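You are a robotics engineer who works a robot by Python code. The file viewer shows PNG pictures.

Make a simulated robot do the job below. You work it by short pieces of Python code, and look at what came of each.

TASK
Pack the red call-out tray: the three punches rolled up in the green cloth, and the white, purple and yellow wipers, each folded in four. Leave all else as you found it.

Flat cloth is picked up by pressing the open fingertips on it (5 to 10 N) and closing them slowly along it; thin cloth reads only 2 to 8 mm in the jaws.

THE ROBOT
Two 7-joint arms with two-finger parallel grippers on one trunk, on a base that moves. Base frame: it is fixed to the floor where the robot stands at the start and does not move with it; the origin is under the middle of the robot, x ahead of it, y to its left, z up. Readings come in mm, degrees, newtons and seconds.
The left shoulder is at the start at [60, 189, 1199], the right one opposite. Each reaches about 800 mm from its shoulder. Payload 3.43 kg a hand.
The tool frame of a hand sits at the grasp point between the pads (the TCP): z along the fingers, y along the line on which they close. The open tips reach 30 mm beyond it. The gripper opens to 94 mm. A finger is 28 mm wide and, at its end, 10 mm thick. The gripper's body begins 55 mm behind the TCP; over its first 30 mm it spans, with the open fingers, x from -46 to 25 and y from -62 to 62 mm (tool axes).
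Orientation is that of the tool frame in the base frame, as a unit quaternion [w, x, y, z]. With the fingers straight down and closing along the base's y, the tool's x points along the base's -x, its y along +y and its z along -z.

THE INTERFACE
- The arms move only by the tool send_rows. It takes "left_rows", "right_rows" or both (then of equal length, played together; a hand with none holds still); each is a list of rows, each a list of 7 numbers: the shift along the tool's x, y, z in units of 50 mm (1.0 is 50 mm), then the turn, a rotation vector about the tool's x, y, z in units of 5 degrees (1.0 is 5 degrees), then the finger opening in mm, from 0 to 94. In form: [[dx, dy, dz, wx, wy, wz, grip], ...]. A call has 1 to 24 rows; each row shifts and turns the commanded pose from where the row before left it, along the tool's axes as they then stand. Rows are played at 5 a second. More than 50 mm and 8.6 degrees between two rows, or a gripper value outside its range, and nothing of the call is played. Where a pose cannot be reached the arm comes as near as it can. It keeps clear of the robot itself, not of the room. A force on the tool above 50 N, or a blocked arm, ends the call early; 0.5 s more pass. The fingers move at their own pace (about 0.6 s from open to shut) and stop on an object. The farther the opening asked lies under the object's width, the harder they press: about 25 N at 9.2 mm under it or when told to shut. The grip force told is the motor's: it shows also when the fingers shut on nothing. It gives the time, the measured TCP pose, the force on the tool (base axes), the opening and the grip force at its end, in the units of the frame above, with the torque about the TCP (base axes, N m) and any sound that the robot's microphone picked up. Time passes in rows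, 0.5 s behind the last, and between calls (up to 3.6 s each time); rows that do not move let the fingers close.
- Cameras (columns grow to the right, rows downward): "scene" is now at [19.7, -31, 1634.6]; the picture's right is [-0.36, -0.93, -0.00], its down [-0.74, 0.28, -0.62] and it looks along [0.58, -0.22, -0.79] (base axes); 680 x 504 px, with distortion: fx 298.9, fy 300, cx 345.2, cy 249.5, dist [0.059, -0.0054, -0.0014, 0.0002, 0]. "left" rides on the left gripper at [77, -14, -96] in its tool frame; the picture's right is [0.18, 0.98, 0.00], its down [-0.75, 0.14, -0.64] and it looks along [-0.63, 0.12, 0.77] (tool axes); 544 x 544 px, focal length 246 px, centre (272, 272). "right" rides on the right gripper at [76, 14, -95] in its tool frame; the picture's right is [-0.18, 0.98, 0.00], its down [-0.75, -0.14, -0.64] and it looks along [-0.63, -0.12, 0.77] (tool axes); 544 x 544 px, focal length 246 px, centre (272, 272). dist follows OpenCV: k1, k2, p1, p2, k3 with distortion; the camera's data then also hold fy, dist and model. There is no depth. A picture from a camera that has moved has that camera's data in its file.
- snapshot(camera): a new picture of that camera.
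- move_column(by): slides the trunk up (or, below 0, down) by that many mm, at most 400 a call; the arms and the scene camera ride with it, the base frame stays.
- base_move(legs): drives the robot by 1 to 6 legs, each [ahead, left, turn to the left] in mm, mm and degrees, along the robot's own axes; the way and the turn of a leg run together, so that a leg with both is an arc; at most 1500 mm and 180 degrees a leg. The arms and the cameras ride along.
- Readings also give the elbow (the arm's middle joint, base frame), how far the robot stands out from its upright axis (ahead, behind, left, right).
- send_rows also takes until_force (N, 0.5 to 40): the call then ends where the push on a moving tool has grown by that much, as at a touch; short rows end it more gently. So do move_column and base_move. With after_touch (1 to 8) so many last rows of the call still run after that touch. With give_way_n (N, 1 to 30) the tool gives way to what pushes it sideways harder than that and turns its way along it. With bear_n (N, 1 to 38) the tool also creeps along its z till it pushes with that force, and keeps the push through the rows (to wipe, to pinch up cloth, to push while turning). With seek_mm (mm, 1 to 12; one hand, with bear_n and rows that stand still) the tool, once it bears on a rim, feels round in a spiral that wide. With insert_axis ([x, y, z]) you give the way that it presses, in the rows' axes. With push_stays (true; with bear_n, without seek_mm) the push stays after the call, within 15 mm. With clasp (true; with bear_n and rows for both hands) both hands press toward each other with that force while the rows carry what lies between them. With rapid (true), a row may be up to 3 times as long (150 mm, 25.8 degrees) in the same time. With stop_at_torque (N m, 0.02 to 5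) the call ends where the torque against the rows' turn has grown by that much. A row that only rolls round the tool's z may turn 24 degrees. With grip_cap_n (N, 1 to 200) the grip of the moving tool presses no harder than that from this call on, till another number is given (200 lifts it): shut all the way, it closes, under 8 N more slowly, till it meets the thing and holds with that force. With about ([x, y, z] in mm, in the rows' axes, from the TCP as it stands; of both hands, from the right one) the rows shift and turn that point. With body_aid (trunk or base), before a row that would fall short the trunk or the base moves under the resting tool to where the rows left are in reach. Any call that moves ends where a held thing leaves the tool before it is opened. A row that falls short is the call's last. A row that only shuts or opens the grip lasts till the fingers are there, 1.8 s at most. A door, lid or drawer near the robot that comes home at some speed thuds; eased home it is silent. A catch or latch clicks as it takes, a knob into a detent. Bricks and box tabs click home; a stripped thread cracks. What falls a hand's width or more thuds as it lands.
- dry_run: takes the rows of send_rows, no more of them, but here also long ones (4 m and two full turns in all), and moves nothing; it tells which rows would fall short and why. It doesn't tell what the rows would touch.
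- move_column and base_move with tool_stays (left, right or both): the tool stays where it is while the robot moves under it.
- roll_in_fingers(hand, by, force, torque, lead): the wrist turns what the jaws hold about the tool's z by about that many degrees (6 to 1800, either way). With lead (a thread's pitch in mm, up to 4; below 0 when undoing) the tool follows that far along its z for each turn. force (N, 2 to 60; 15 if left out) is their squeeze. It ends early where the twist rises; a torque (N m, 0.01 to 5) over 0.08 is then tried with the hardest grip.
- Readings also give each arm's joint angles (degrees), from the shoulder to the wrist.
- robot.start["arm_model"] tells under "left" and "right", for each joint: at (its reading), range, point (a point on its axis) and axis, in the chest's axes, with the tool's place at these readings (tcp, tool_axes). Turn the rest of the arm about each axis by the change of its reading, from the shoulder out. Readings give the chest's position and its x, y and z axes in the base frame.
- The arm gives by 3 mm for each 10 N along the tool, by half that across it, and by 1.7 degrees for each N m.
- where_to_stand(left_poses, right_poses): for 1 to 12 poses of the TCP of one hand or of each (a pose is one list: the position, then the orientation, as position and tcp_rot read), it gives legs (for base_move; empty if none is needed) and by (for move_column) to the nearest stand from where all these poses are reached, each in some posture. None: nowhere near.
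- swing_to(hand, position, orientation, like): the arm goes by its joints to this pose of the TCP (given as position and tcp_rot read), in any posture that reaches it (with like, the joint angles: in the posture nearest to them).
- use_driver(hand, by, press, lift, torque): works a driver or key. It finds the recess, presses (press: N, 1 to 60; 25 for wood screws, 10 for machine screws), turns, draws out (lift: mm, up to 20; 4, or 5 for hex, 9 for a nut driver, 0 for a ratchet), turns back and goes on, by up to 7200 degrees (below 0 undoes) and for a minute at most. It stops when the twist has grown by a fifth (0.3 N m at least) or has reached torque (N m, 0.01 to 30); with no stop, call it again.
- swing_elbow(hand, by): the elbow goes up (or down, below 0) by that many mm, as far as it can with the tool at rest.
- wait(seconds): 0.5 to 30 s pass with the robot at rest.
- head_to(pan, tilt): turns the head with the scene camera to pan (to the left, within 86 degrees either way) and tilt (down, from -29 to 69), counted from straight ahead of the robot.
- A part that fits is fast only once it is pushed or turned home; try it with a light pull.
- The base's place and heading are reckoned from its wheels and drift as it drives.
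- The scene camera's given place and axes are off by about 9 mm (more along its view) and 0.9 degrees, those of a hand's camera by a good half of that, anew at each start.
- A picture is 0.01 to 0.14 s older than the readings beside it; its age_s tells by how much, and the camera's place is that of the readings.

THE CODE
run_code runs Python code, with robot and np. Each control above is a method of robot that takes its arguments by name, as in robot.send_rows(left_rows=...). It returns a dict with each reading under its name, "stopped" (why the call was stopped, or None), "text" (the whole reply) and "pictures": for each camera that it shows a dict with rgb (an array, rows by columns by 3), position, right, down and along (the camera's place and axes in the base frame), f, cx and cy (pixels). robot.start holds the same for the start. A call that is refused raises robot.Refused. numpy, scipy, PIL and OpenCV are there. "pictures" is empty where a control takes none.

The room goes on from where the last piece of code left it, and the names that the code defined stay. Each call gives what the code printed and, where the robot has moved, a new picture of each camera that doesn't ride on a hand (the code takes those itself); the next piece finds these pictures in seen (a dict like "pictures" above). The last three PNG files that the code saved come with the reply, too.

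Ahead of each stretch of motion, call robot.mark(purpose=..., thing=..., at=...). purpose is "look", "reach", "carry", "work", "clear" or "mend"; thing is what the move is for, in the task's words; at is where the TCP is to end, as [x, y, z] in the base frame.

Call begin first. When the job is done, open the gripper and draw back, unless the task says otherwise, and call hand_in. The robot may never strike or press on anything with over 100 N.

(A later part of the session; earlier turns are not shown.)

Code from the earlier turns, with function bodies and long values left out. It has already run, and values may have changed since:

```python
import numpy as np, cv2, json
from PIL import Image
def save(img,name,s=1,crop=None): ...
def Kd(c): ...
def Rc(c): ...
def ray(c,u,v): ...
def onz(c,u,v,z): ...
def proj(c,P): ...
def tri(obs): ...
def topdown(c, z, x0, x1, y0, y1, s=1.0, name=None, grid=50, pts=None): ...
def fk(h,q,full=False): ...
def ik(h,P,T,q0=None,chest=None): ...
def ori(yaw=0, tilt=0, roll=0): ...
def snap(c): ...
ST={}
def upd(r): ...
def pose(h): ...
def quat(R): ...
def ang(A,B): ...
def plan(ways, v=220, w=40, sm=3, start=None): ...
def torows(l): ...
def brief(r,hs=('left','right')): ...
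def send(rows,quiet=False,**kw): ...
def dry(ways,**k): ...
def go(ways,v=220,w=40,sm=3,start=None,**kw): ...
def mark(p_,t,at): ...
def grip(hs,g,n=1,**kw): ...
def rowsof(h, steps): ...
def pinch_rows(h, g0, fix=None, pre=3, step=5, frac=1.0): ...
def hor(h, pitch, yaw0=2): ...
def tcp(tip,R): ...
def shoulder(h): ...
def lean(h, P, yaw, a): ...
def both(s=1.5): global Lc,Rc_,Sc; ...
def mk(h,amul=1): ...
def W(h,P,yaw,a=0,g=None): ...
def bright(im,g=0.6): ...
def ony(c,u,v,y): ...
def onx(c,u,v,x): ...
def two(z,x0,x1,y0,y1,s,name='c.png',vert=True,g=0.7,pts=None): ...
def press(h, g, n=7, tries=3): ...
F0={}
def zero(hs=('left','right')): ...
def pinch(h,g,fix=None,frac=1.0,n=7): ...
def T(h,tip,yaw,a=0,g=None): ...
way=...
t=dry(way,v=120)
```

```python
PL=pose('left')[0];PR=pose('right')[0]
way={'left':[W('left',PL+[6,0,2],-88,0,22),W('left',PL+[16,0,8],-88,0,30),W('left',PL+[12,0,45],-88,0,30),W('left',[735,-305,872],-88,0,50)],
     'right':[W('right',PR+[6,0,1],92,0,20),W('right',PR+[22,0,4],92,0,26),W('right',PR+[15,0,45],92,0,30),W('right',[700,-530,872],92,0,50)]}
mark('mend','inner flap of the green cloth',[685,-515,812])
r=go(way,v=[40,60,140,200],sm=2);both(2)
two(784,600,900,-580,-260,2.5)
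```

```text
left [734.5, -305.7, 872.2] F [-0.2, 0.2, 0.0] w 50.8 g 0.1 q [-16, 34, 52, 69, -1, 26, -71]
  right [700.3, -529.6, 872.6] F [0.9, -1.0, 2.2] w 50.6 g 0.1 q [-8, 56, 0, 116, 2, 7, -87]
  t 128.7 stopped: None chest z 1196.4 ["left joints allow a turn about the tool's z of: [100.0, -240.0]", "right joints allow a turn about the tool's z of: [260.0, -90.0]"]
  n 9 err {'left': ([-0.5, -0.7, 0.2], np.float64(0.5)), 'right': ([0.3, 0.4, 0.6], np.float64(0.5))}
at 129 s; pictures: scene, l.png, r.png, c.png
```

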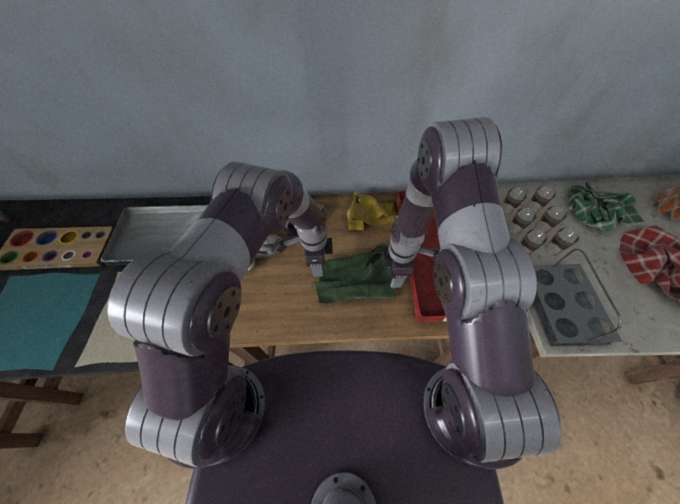

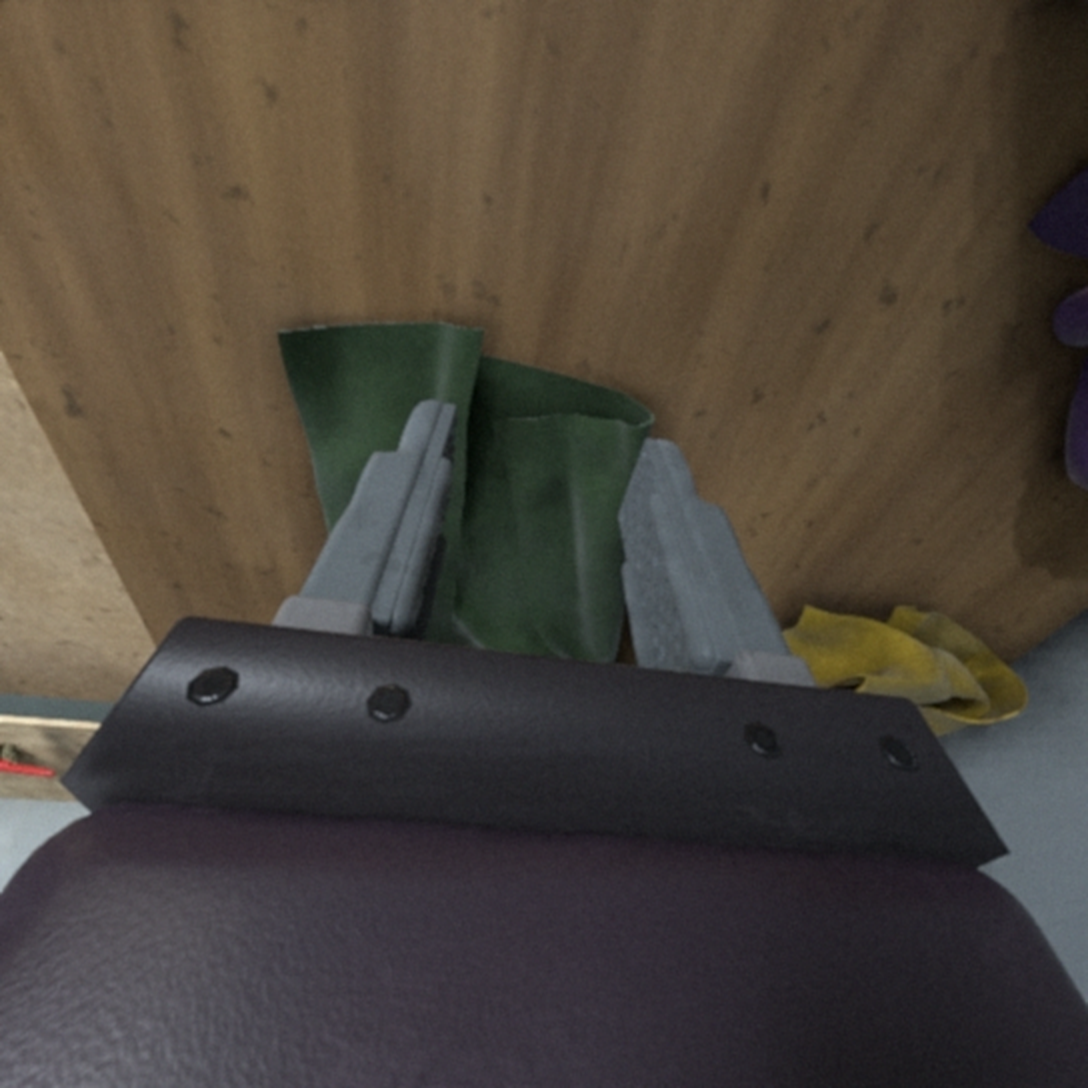

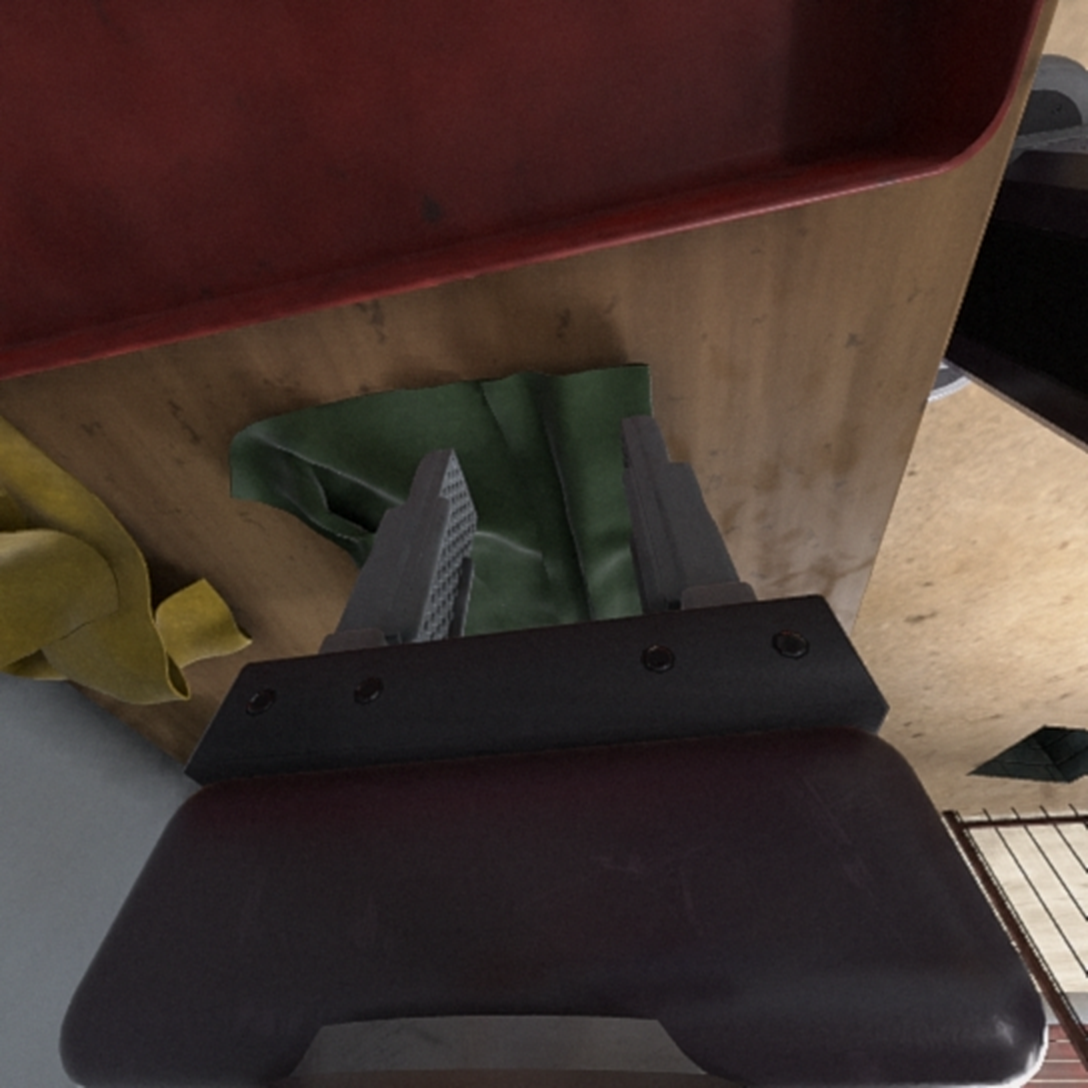

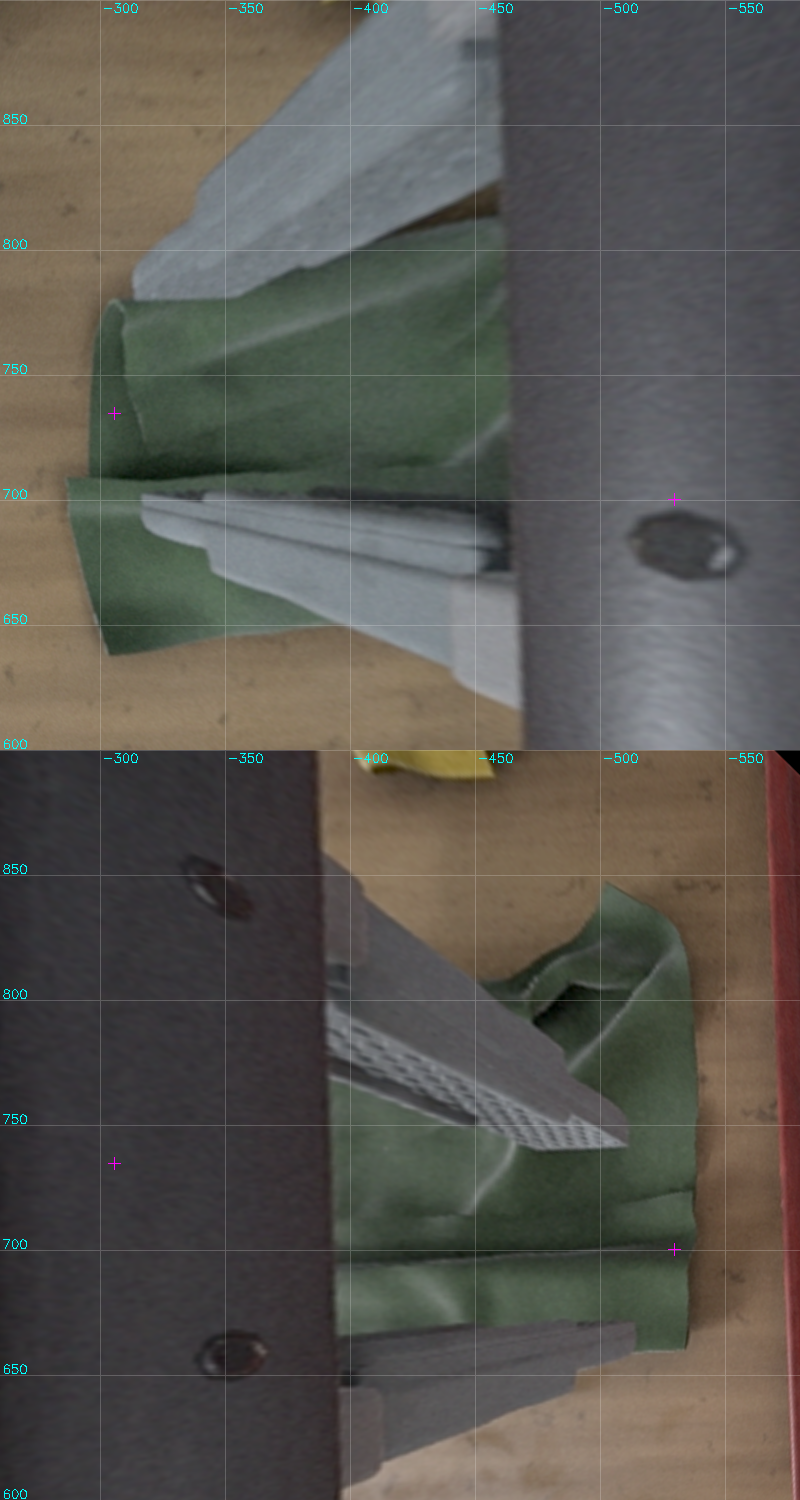

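```python
zero()
r=go({'left':[W('left',[683,-314,845],-88,0,26),W('left',[683,-314,828],-88,0,26)],'right':[W('right',[697,-519,845],92,0,26),W('right',[697,-519,828],92,0,26)]},v=[120,80],sm=2)
r=go({'left':[W('left',[683,-314,813],-88,0,26)],'right':[W('right',[697,-519,814.5],92,0,26)]},v=25,sm=1,until_force=3)
both(2)
```

```text
left [682.4, -314.1, 828.5] F [0.0, 0.0, 0.1] w 26.0 g 0.0 q [-19, 35, 58, 72, 1, 16, -70]
  right [696.9, -519.3, 827.6] F [1.1, -0.9, 2.5] w 25.7 g 0.0 q [-10, 64, 2, 110, -2, 4, -81]
  t 130.2 stopped: None chest z 1196.3 ["left joints allow a turn about the tool's z of: [100.0, -240.0]", "right joints allow a turn about the tool's z of: [260.0, -100.0]"]
  n 5 err {'left': ([-0.6, -0.1, 0.5], np.float64(0.5)), 'right': ([-0.1, -0.3, -0.4], np.float64(0.5))}
  left [682.9, -314.5, 812.8] F [-0.2, -0.1, 0.0] w 26.0 g 0.0 q [-19, 38, 58, 70, -2, 14, -67]
  right [697.1, -519.0, 814.6] F [0.0, 0.0, 0.2] w 25.7 g 0.5 q [-10, 65, 3, 109, -4, 3, -78]
  t 131.4 stopped: None chest z 1196.3 ["left joints allow a turn about the tool's z of: [100.0, -240.0]", "right joints allow a turn about the tool's z of: [260.0, -100.0]"]
  n 4 err {'left': ([-0.1, -0.5, -0.2], np.float64(0.3)), 'right': ([0.1, 0.0, 0.1], np.float64(0.3))}
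at 131 s; pictures: scene, l.png, r.png
```

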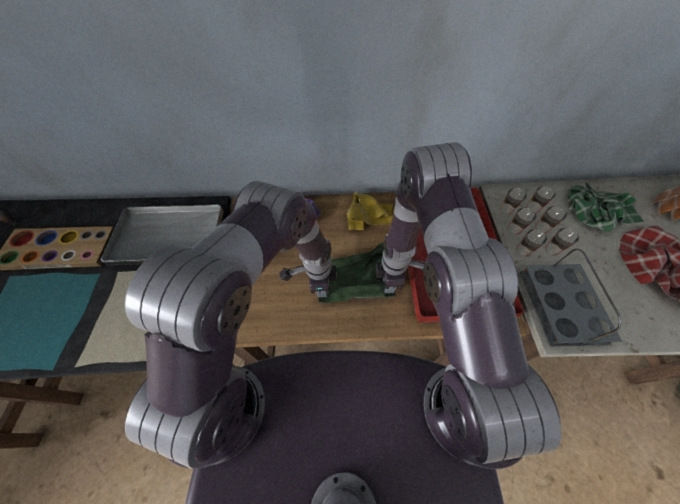

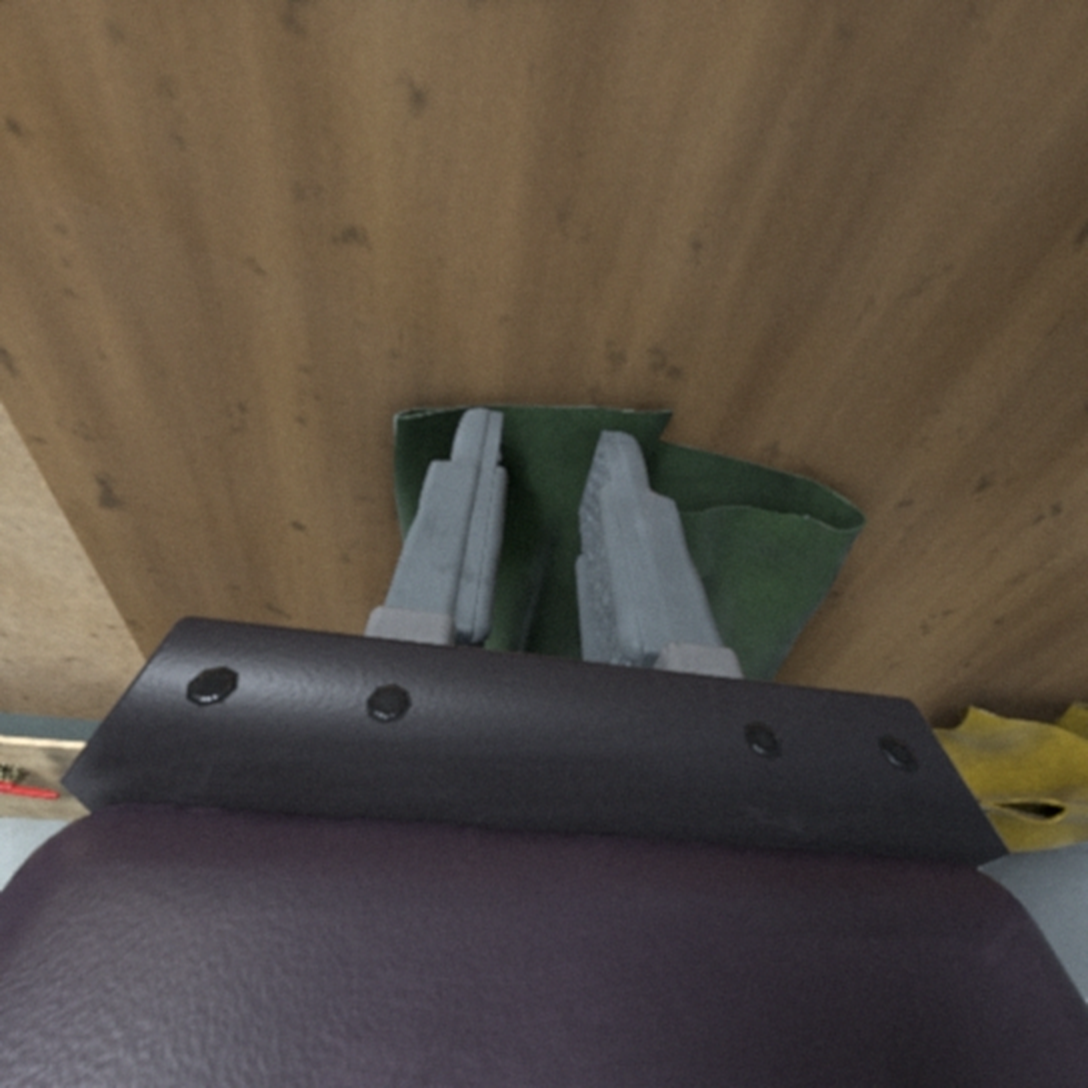

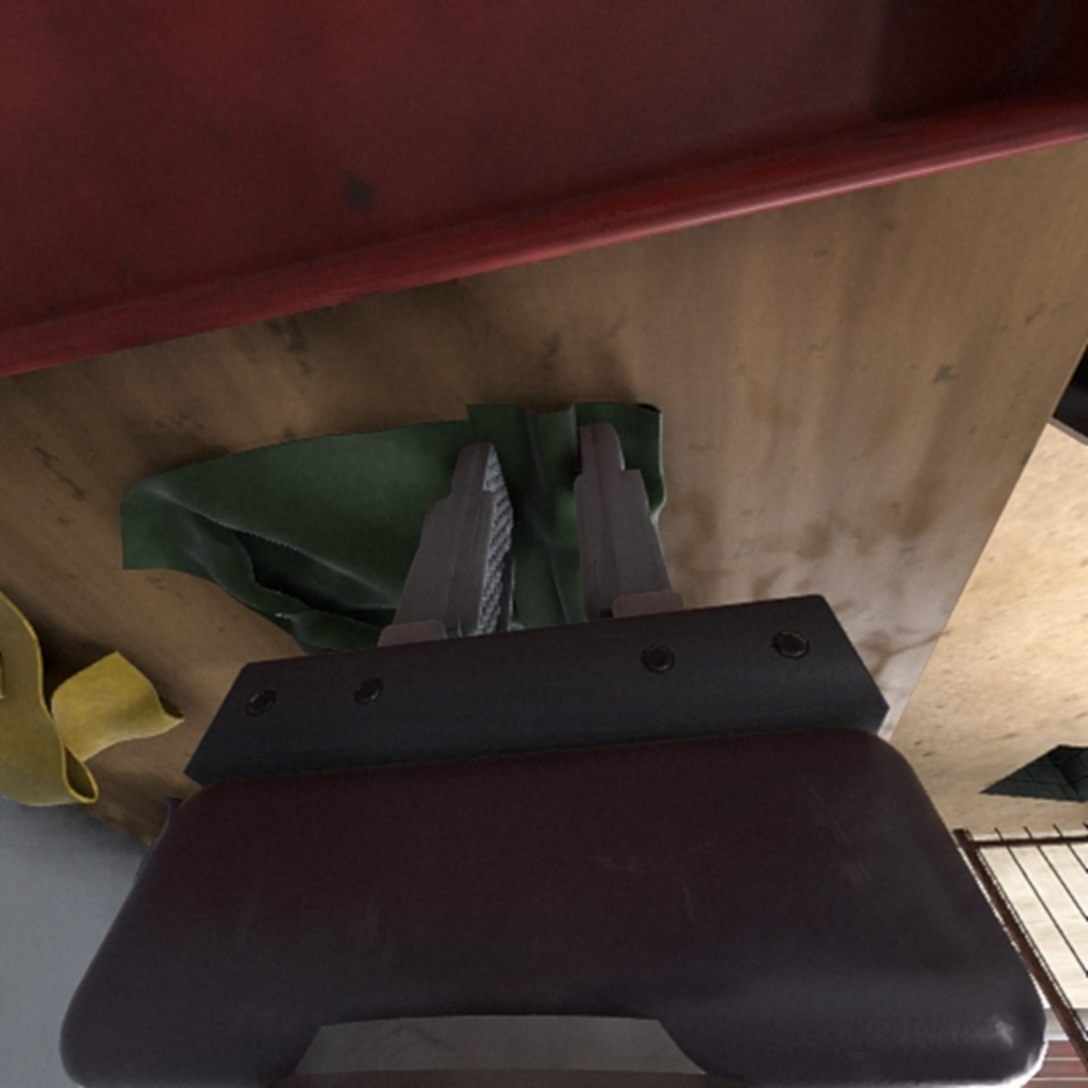

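```python
zero()
print(pinch('right',26,[-1,0,0],0.8,n=4))
print(pinch('left',26,[-1,0,0],0.8,n=4))
both(2)
```

```text
right [696.5, -519.3, 812.9] F [-0.6, -0.3, 4.8] w 25.5 g 0.1 q [-10, 66, 3, 109, -4, 2, -79]
  t 132.2 stopped: None chest z 1196.4 ["right joints allow a turn about the tool's z of: [260.0, -100.0]"]
  right [688.3, -518.3, 812.9] F [2.0, 0.2, 5.5] w 15.4 g 25.2 q [-10, 65, 4, 110, -3, 0, -79]
  t 134.0 stopped: None chest z 1196.3 ["right joints allow a turn about the tool's z of: [250.0, -250.0]"]
15.4
  left [683.2, -314.5, 809.4] F [-0.1, 0.6, 5.1] w 26.0 g 0.2 q [-19, 39, 58, 69, -2, 14, -67]
  t 136.8 stopped: None chest z 1196.4 ["left joints allow a turn about the tool's z of: [100.0, -240.0]"]
  left [674.6, -314.0, 809.4] F [0.4, -1.2, 3.8] w 1.8 g 24.8 q [-20, 38, 59, 71, -2, 13, -66]
  t 138.7 stopped: None chest z 1196.3 ["left joints allow a turn about the tool's z of: [100.0, -240.0]"]
1.8
at 139 s; pictures: scene, l.png, r.png
```

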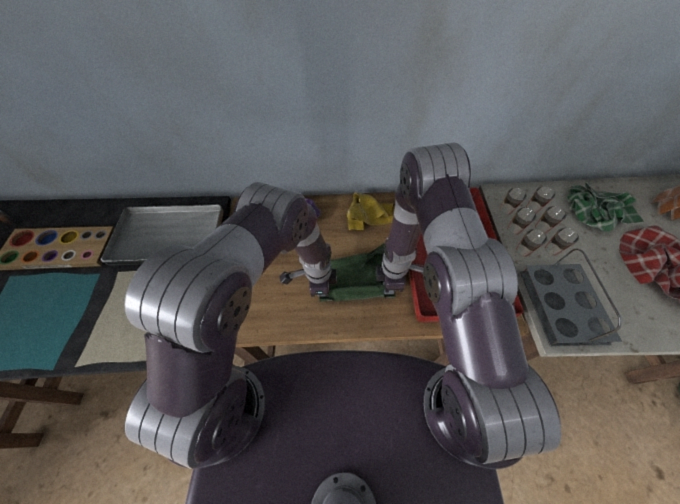

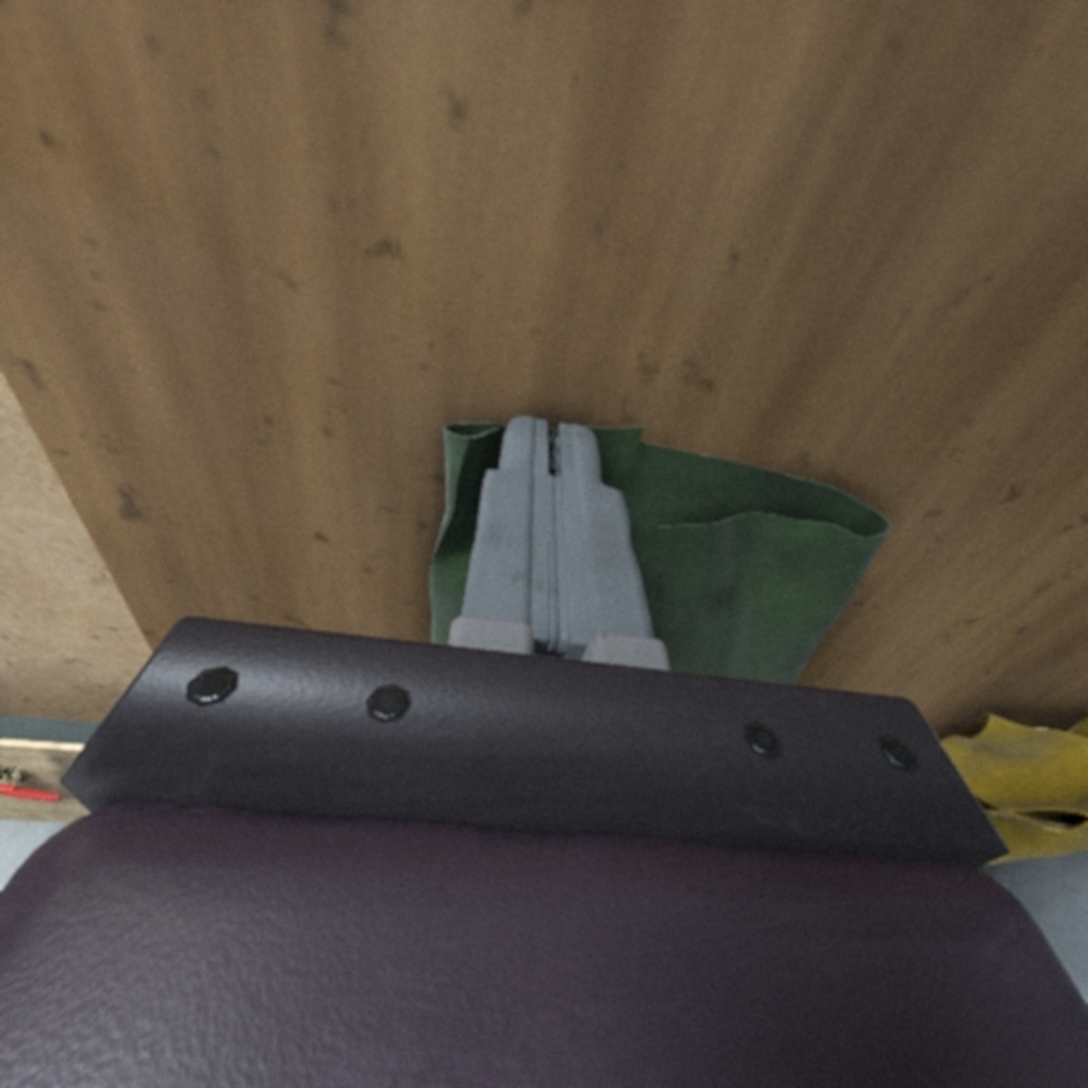

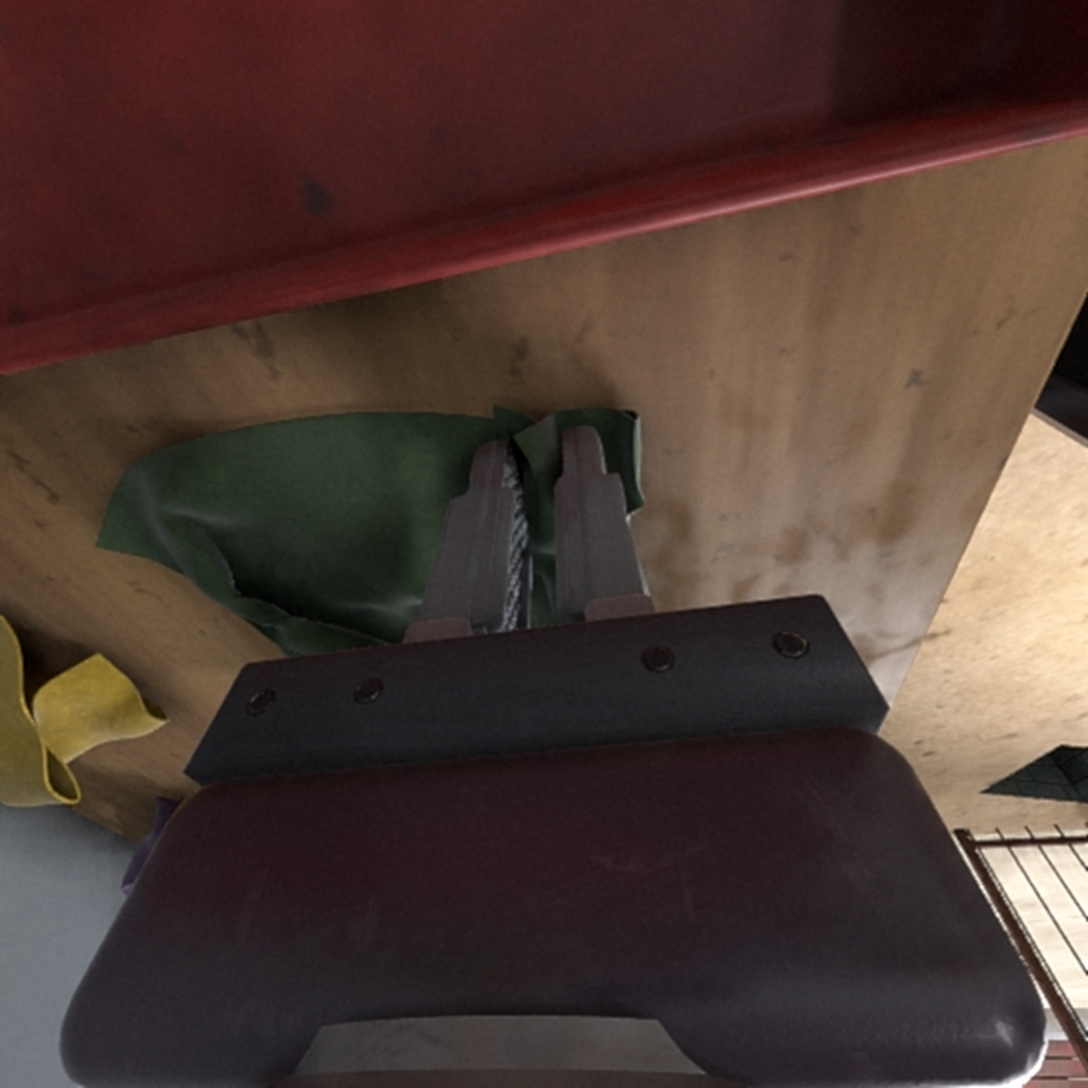

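```python
r=grip('right',26,1)
P=pose('right')[0]
way={'right':[W('right',[P[0],P[1],845],92,0,28),W('right',[690,-495,848],40,0,30),W('right',[690,-488,834],2,0,30)]}
t=dry(way,v=120,w=42)
if 'short' not in t:
    r=go(way,v=120,w=42)
    both(2)
    topdown(dict(Rc_,rgb=bright(Rc_['rgb'])),790,600,800,-580,-380,4,'a.png',pts=[pose('right')[0]])
```

```text
right [687.8, -518.6, 813.0] F [0.0, 0.0, 0.3] w 26.4 g 0.1 q [-10, 65, 4, 110, -3, 0, -79]
  t 144.3 stopped: None chest z 1196.3 ["right joints allow a turn about the tool's z of: [250.0, -190.0]"]
15 rows: every row is in reach
  right [689.2, -488.4, 831.7] F [-0.7, 0.4, -2.4] w 29.3 g 0.0 q [-15, 61, 6, 108, -3, 5, 15]
  t 147.8 stopped: None chest z 1196.3 ["right joints allow a turn about the tool's z of: [160.0, -190.0]"]
  n 15 err {'right': ([-0.8, -0.4, -2.3], np.float64(0.5))}
at 148 s; pictures: scene, l.png, r.png, a.png
```

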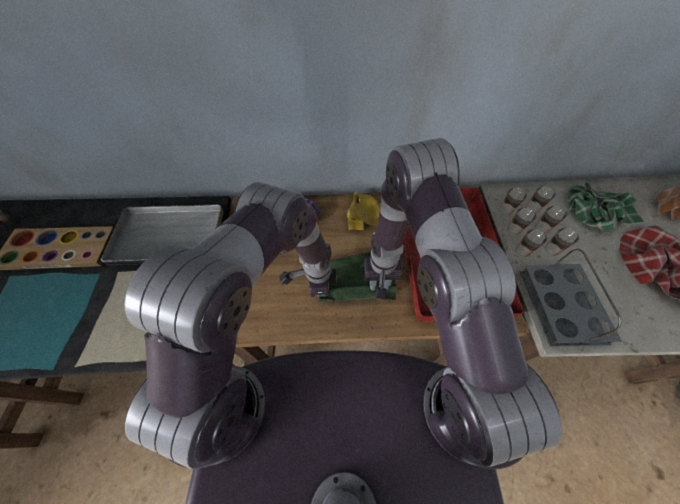

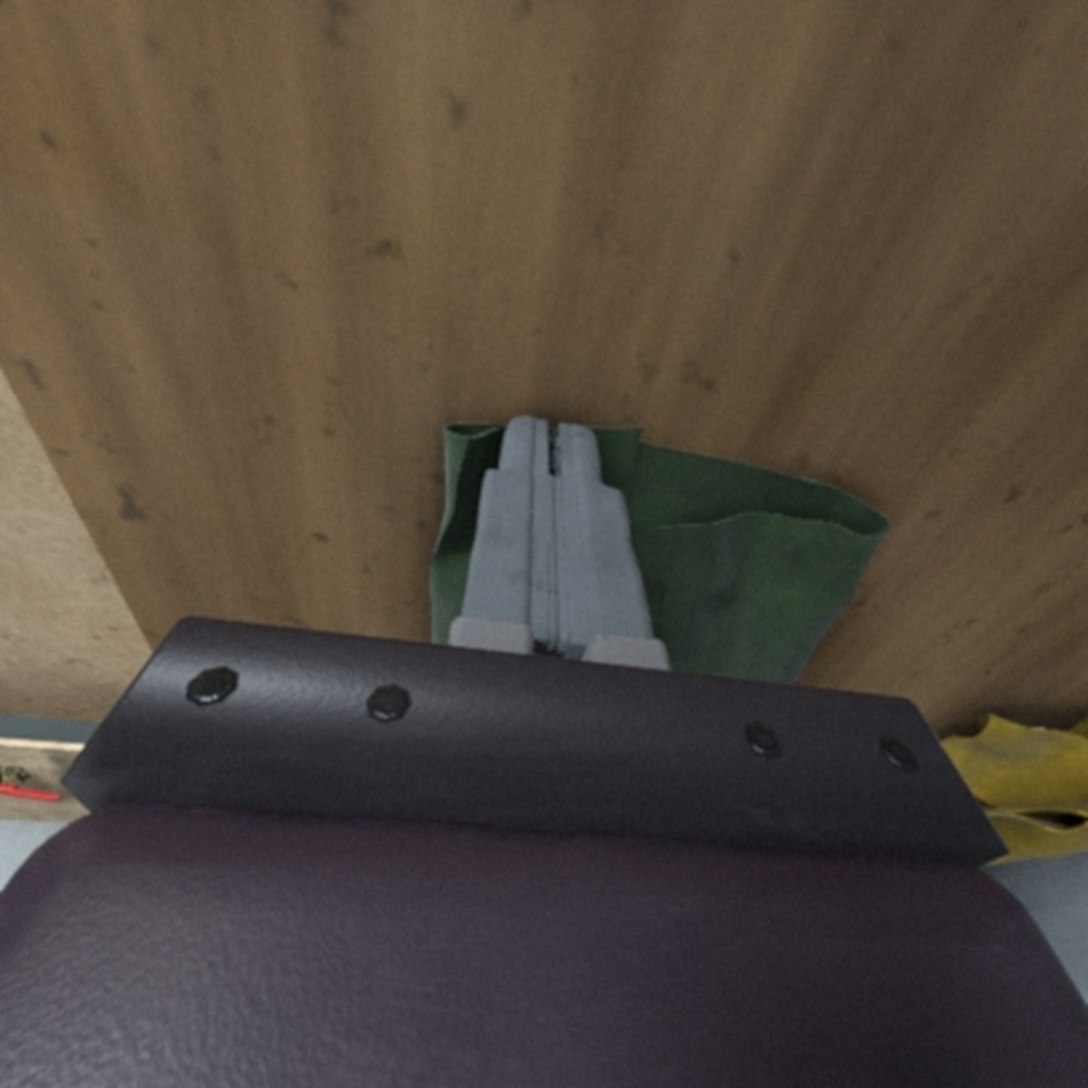

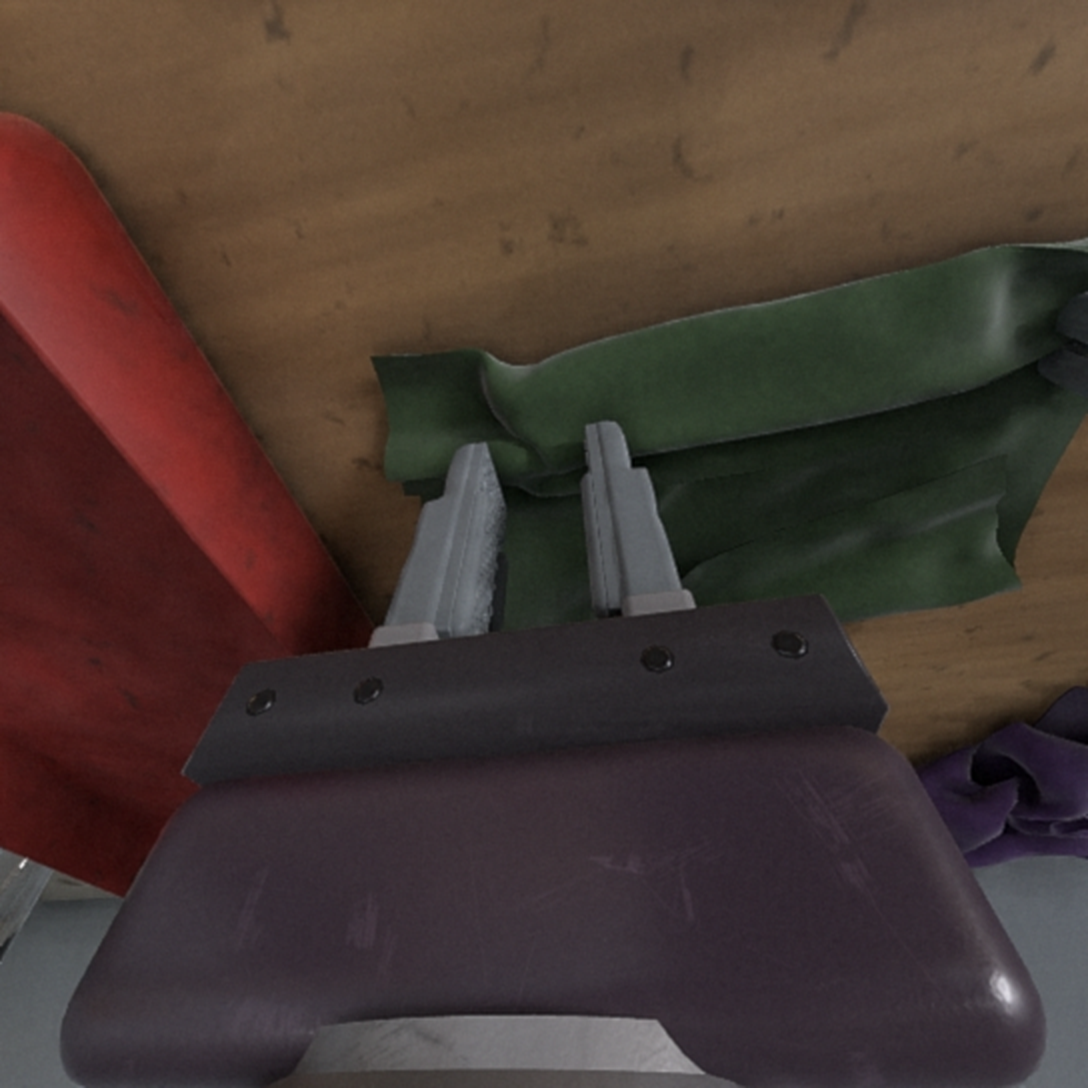

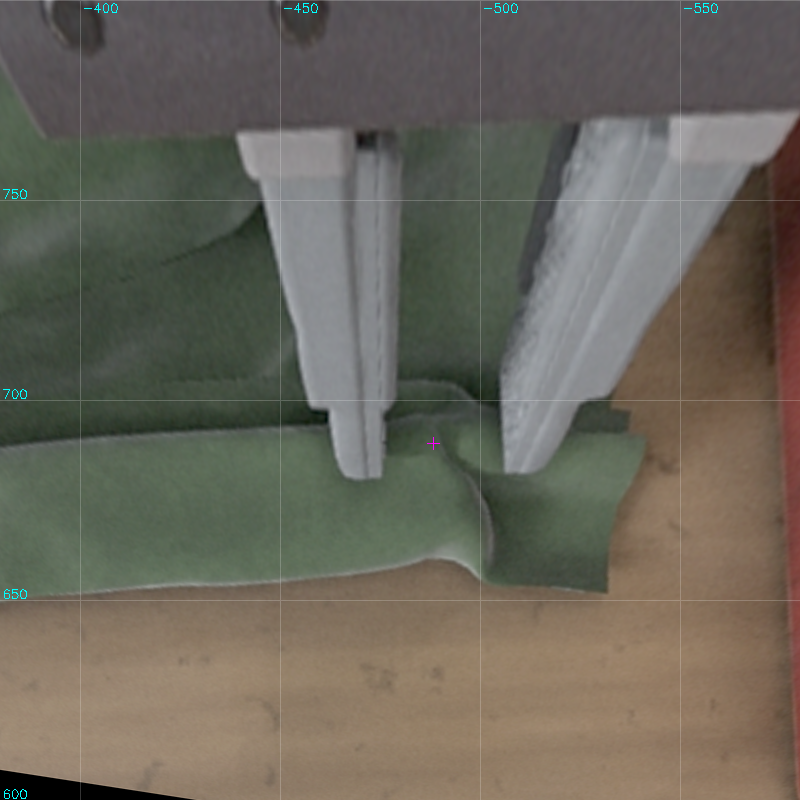

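```python
r=go({'right':[W('right',[684,-470,834],2,0,28),W('right',[684,-470,828],2,0,28)]},v=60,sm=1)
zero(['right'])
print(pinch('right',28,None,n=5))
both(2)
```

```text
right [684.1, -470.1, 828.3] F [-0.7, 0.5, -2.2] w 26.4 g 0.0 q [-18, 61, 7, 108, 1, 4, 14]
  t 149.1 stopped: None chest z 1196.3 ["right joints allow a turn about the tool's z of: [160.0, -190.0]"]
  n 3 err {'right': ([0.1, -0.1, 0.3], np.float64(0.1))}
  right [684.7, -470.1, 825.3] F [-1.1, 0.8, 5.1] w 26.4 g 0.4 q [-18, 62, 7, 108, 1, 4, 14]
  t 150.1 stopped: None chest z 1196.4 ["right joints allow a turn about the tool's z of: [160.0, -190.0]"]
  right [685.3, -468.3, 825.5] F [-1.3, 4.2, 4.6] w 5.1 g 4.5 q [-18, 62, 7, 107, 2, 4, 14]
  t 157.1 stopped: None chest z 1196.3 ["right joints allow a turn about the tool's z of: [160.0, -190.0]"]
5.1
at 157 s; pictures: scene, l.png, r.png
```

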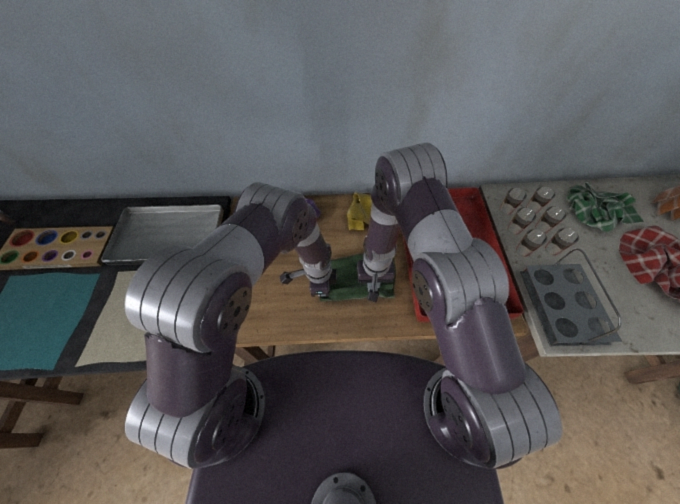

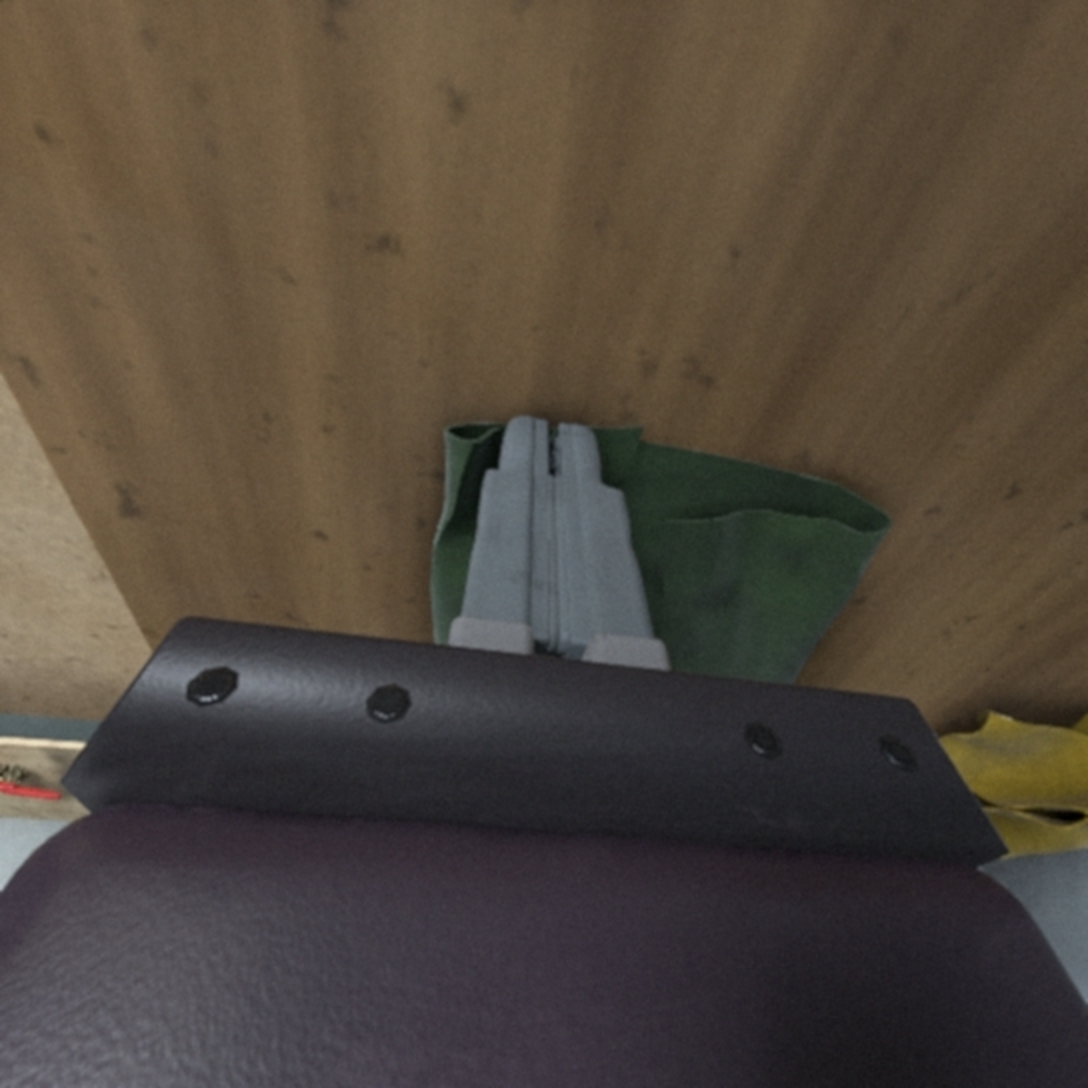

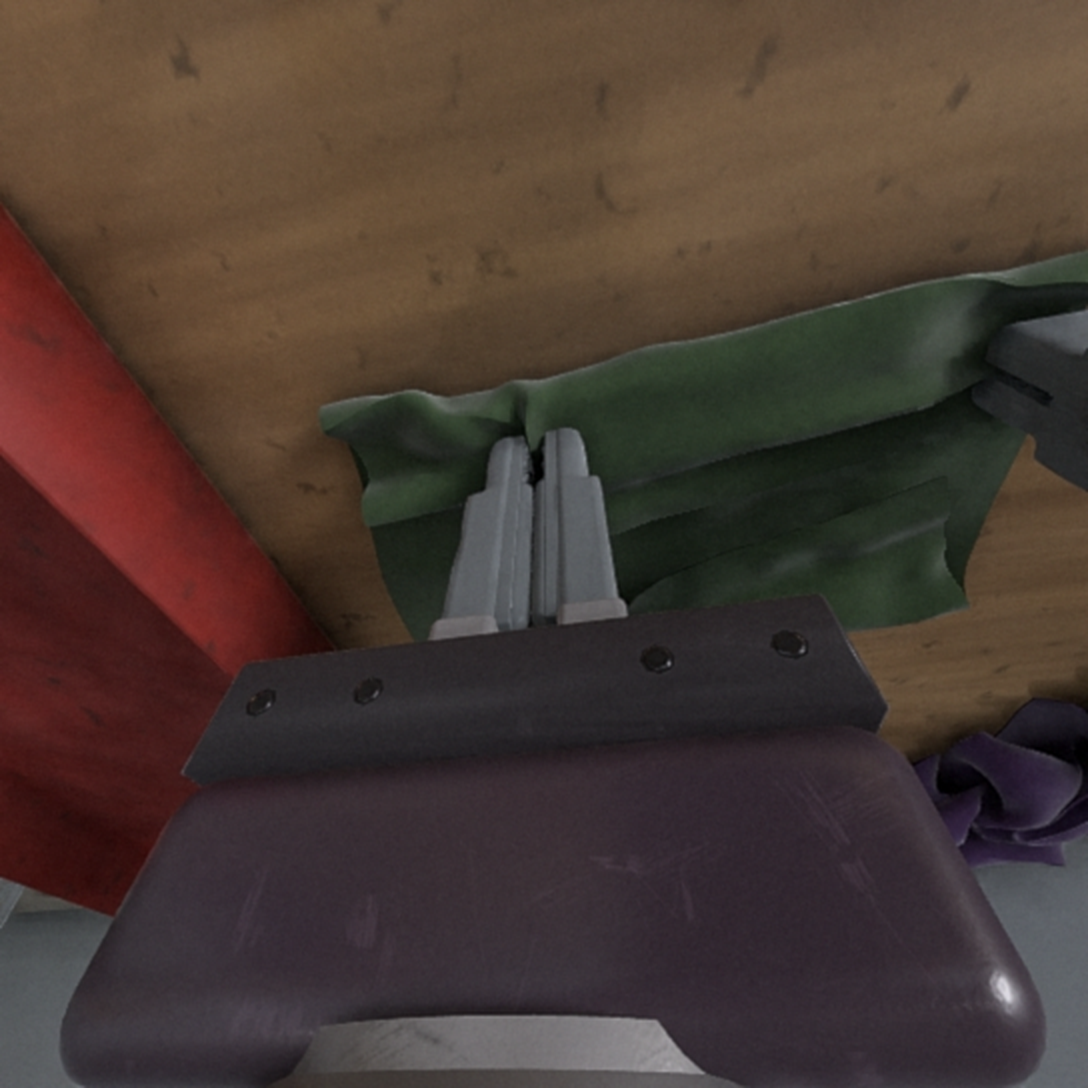

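```python
way={'left':[T('left',[672,-315,800],-88,0,0),T('left',[655,-316,817],-88,0),T('left',[630,-317,812],-88,0),T('left',[612,-318,790],-88,0)],
     'right':[T('right',[683,-468,808],2,0,0),T('right',[662,-468,822],2,0),T('right',[634,-468,814],2,0),T('right',[614,-468,790],2,0)]}
t=dry(way,v=70)
if 'short' not in t:
    mark('mend','green cloth: open the inner flap',way['right'][-1][0])
    r=go(way,v=70);both(2)
    two(786,560,860,-580,-260,2.5)
```

```text
10 rows: every row is in reach
  left [611.5, -316.9, 818.6] F [0.1, -1.8, -0.3] w 1.8 g 25.2 q [-24, 29, 65, 82, 0, 5, -63]
  right [614.0, -469.1, 817.2] F [0.7, 3.0, -0.7] w 1.8 g 25.2 q [-22, 57, 16, 116, 0, -10, 20]
  t 159.4 stopped: None chest z 1196.3 ["left joints allow a turn about the tool's z of: [270.0, -360.0]", "right joints allow a turn about the tool's z of: [150.0, -190.0]"]
  n 10 err {'left': ([-0.5, 1.1, -1.4], np.float64(0.3)), 'right': ([0.0, -1.1, -2.8], np.float64(0.3))}
at 160 s; pictures: scene, l.png, r.png, c.png
```

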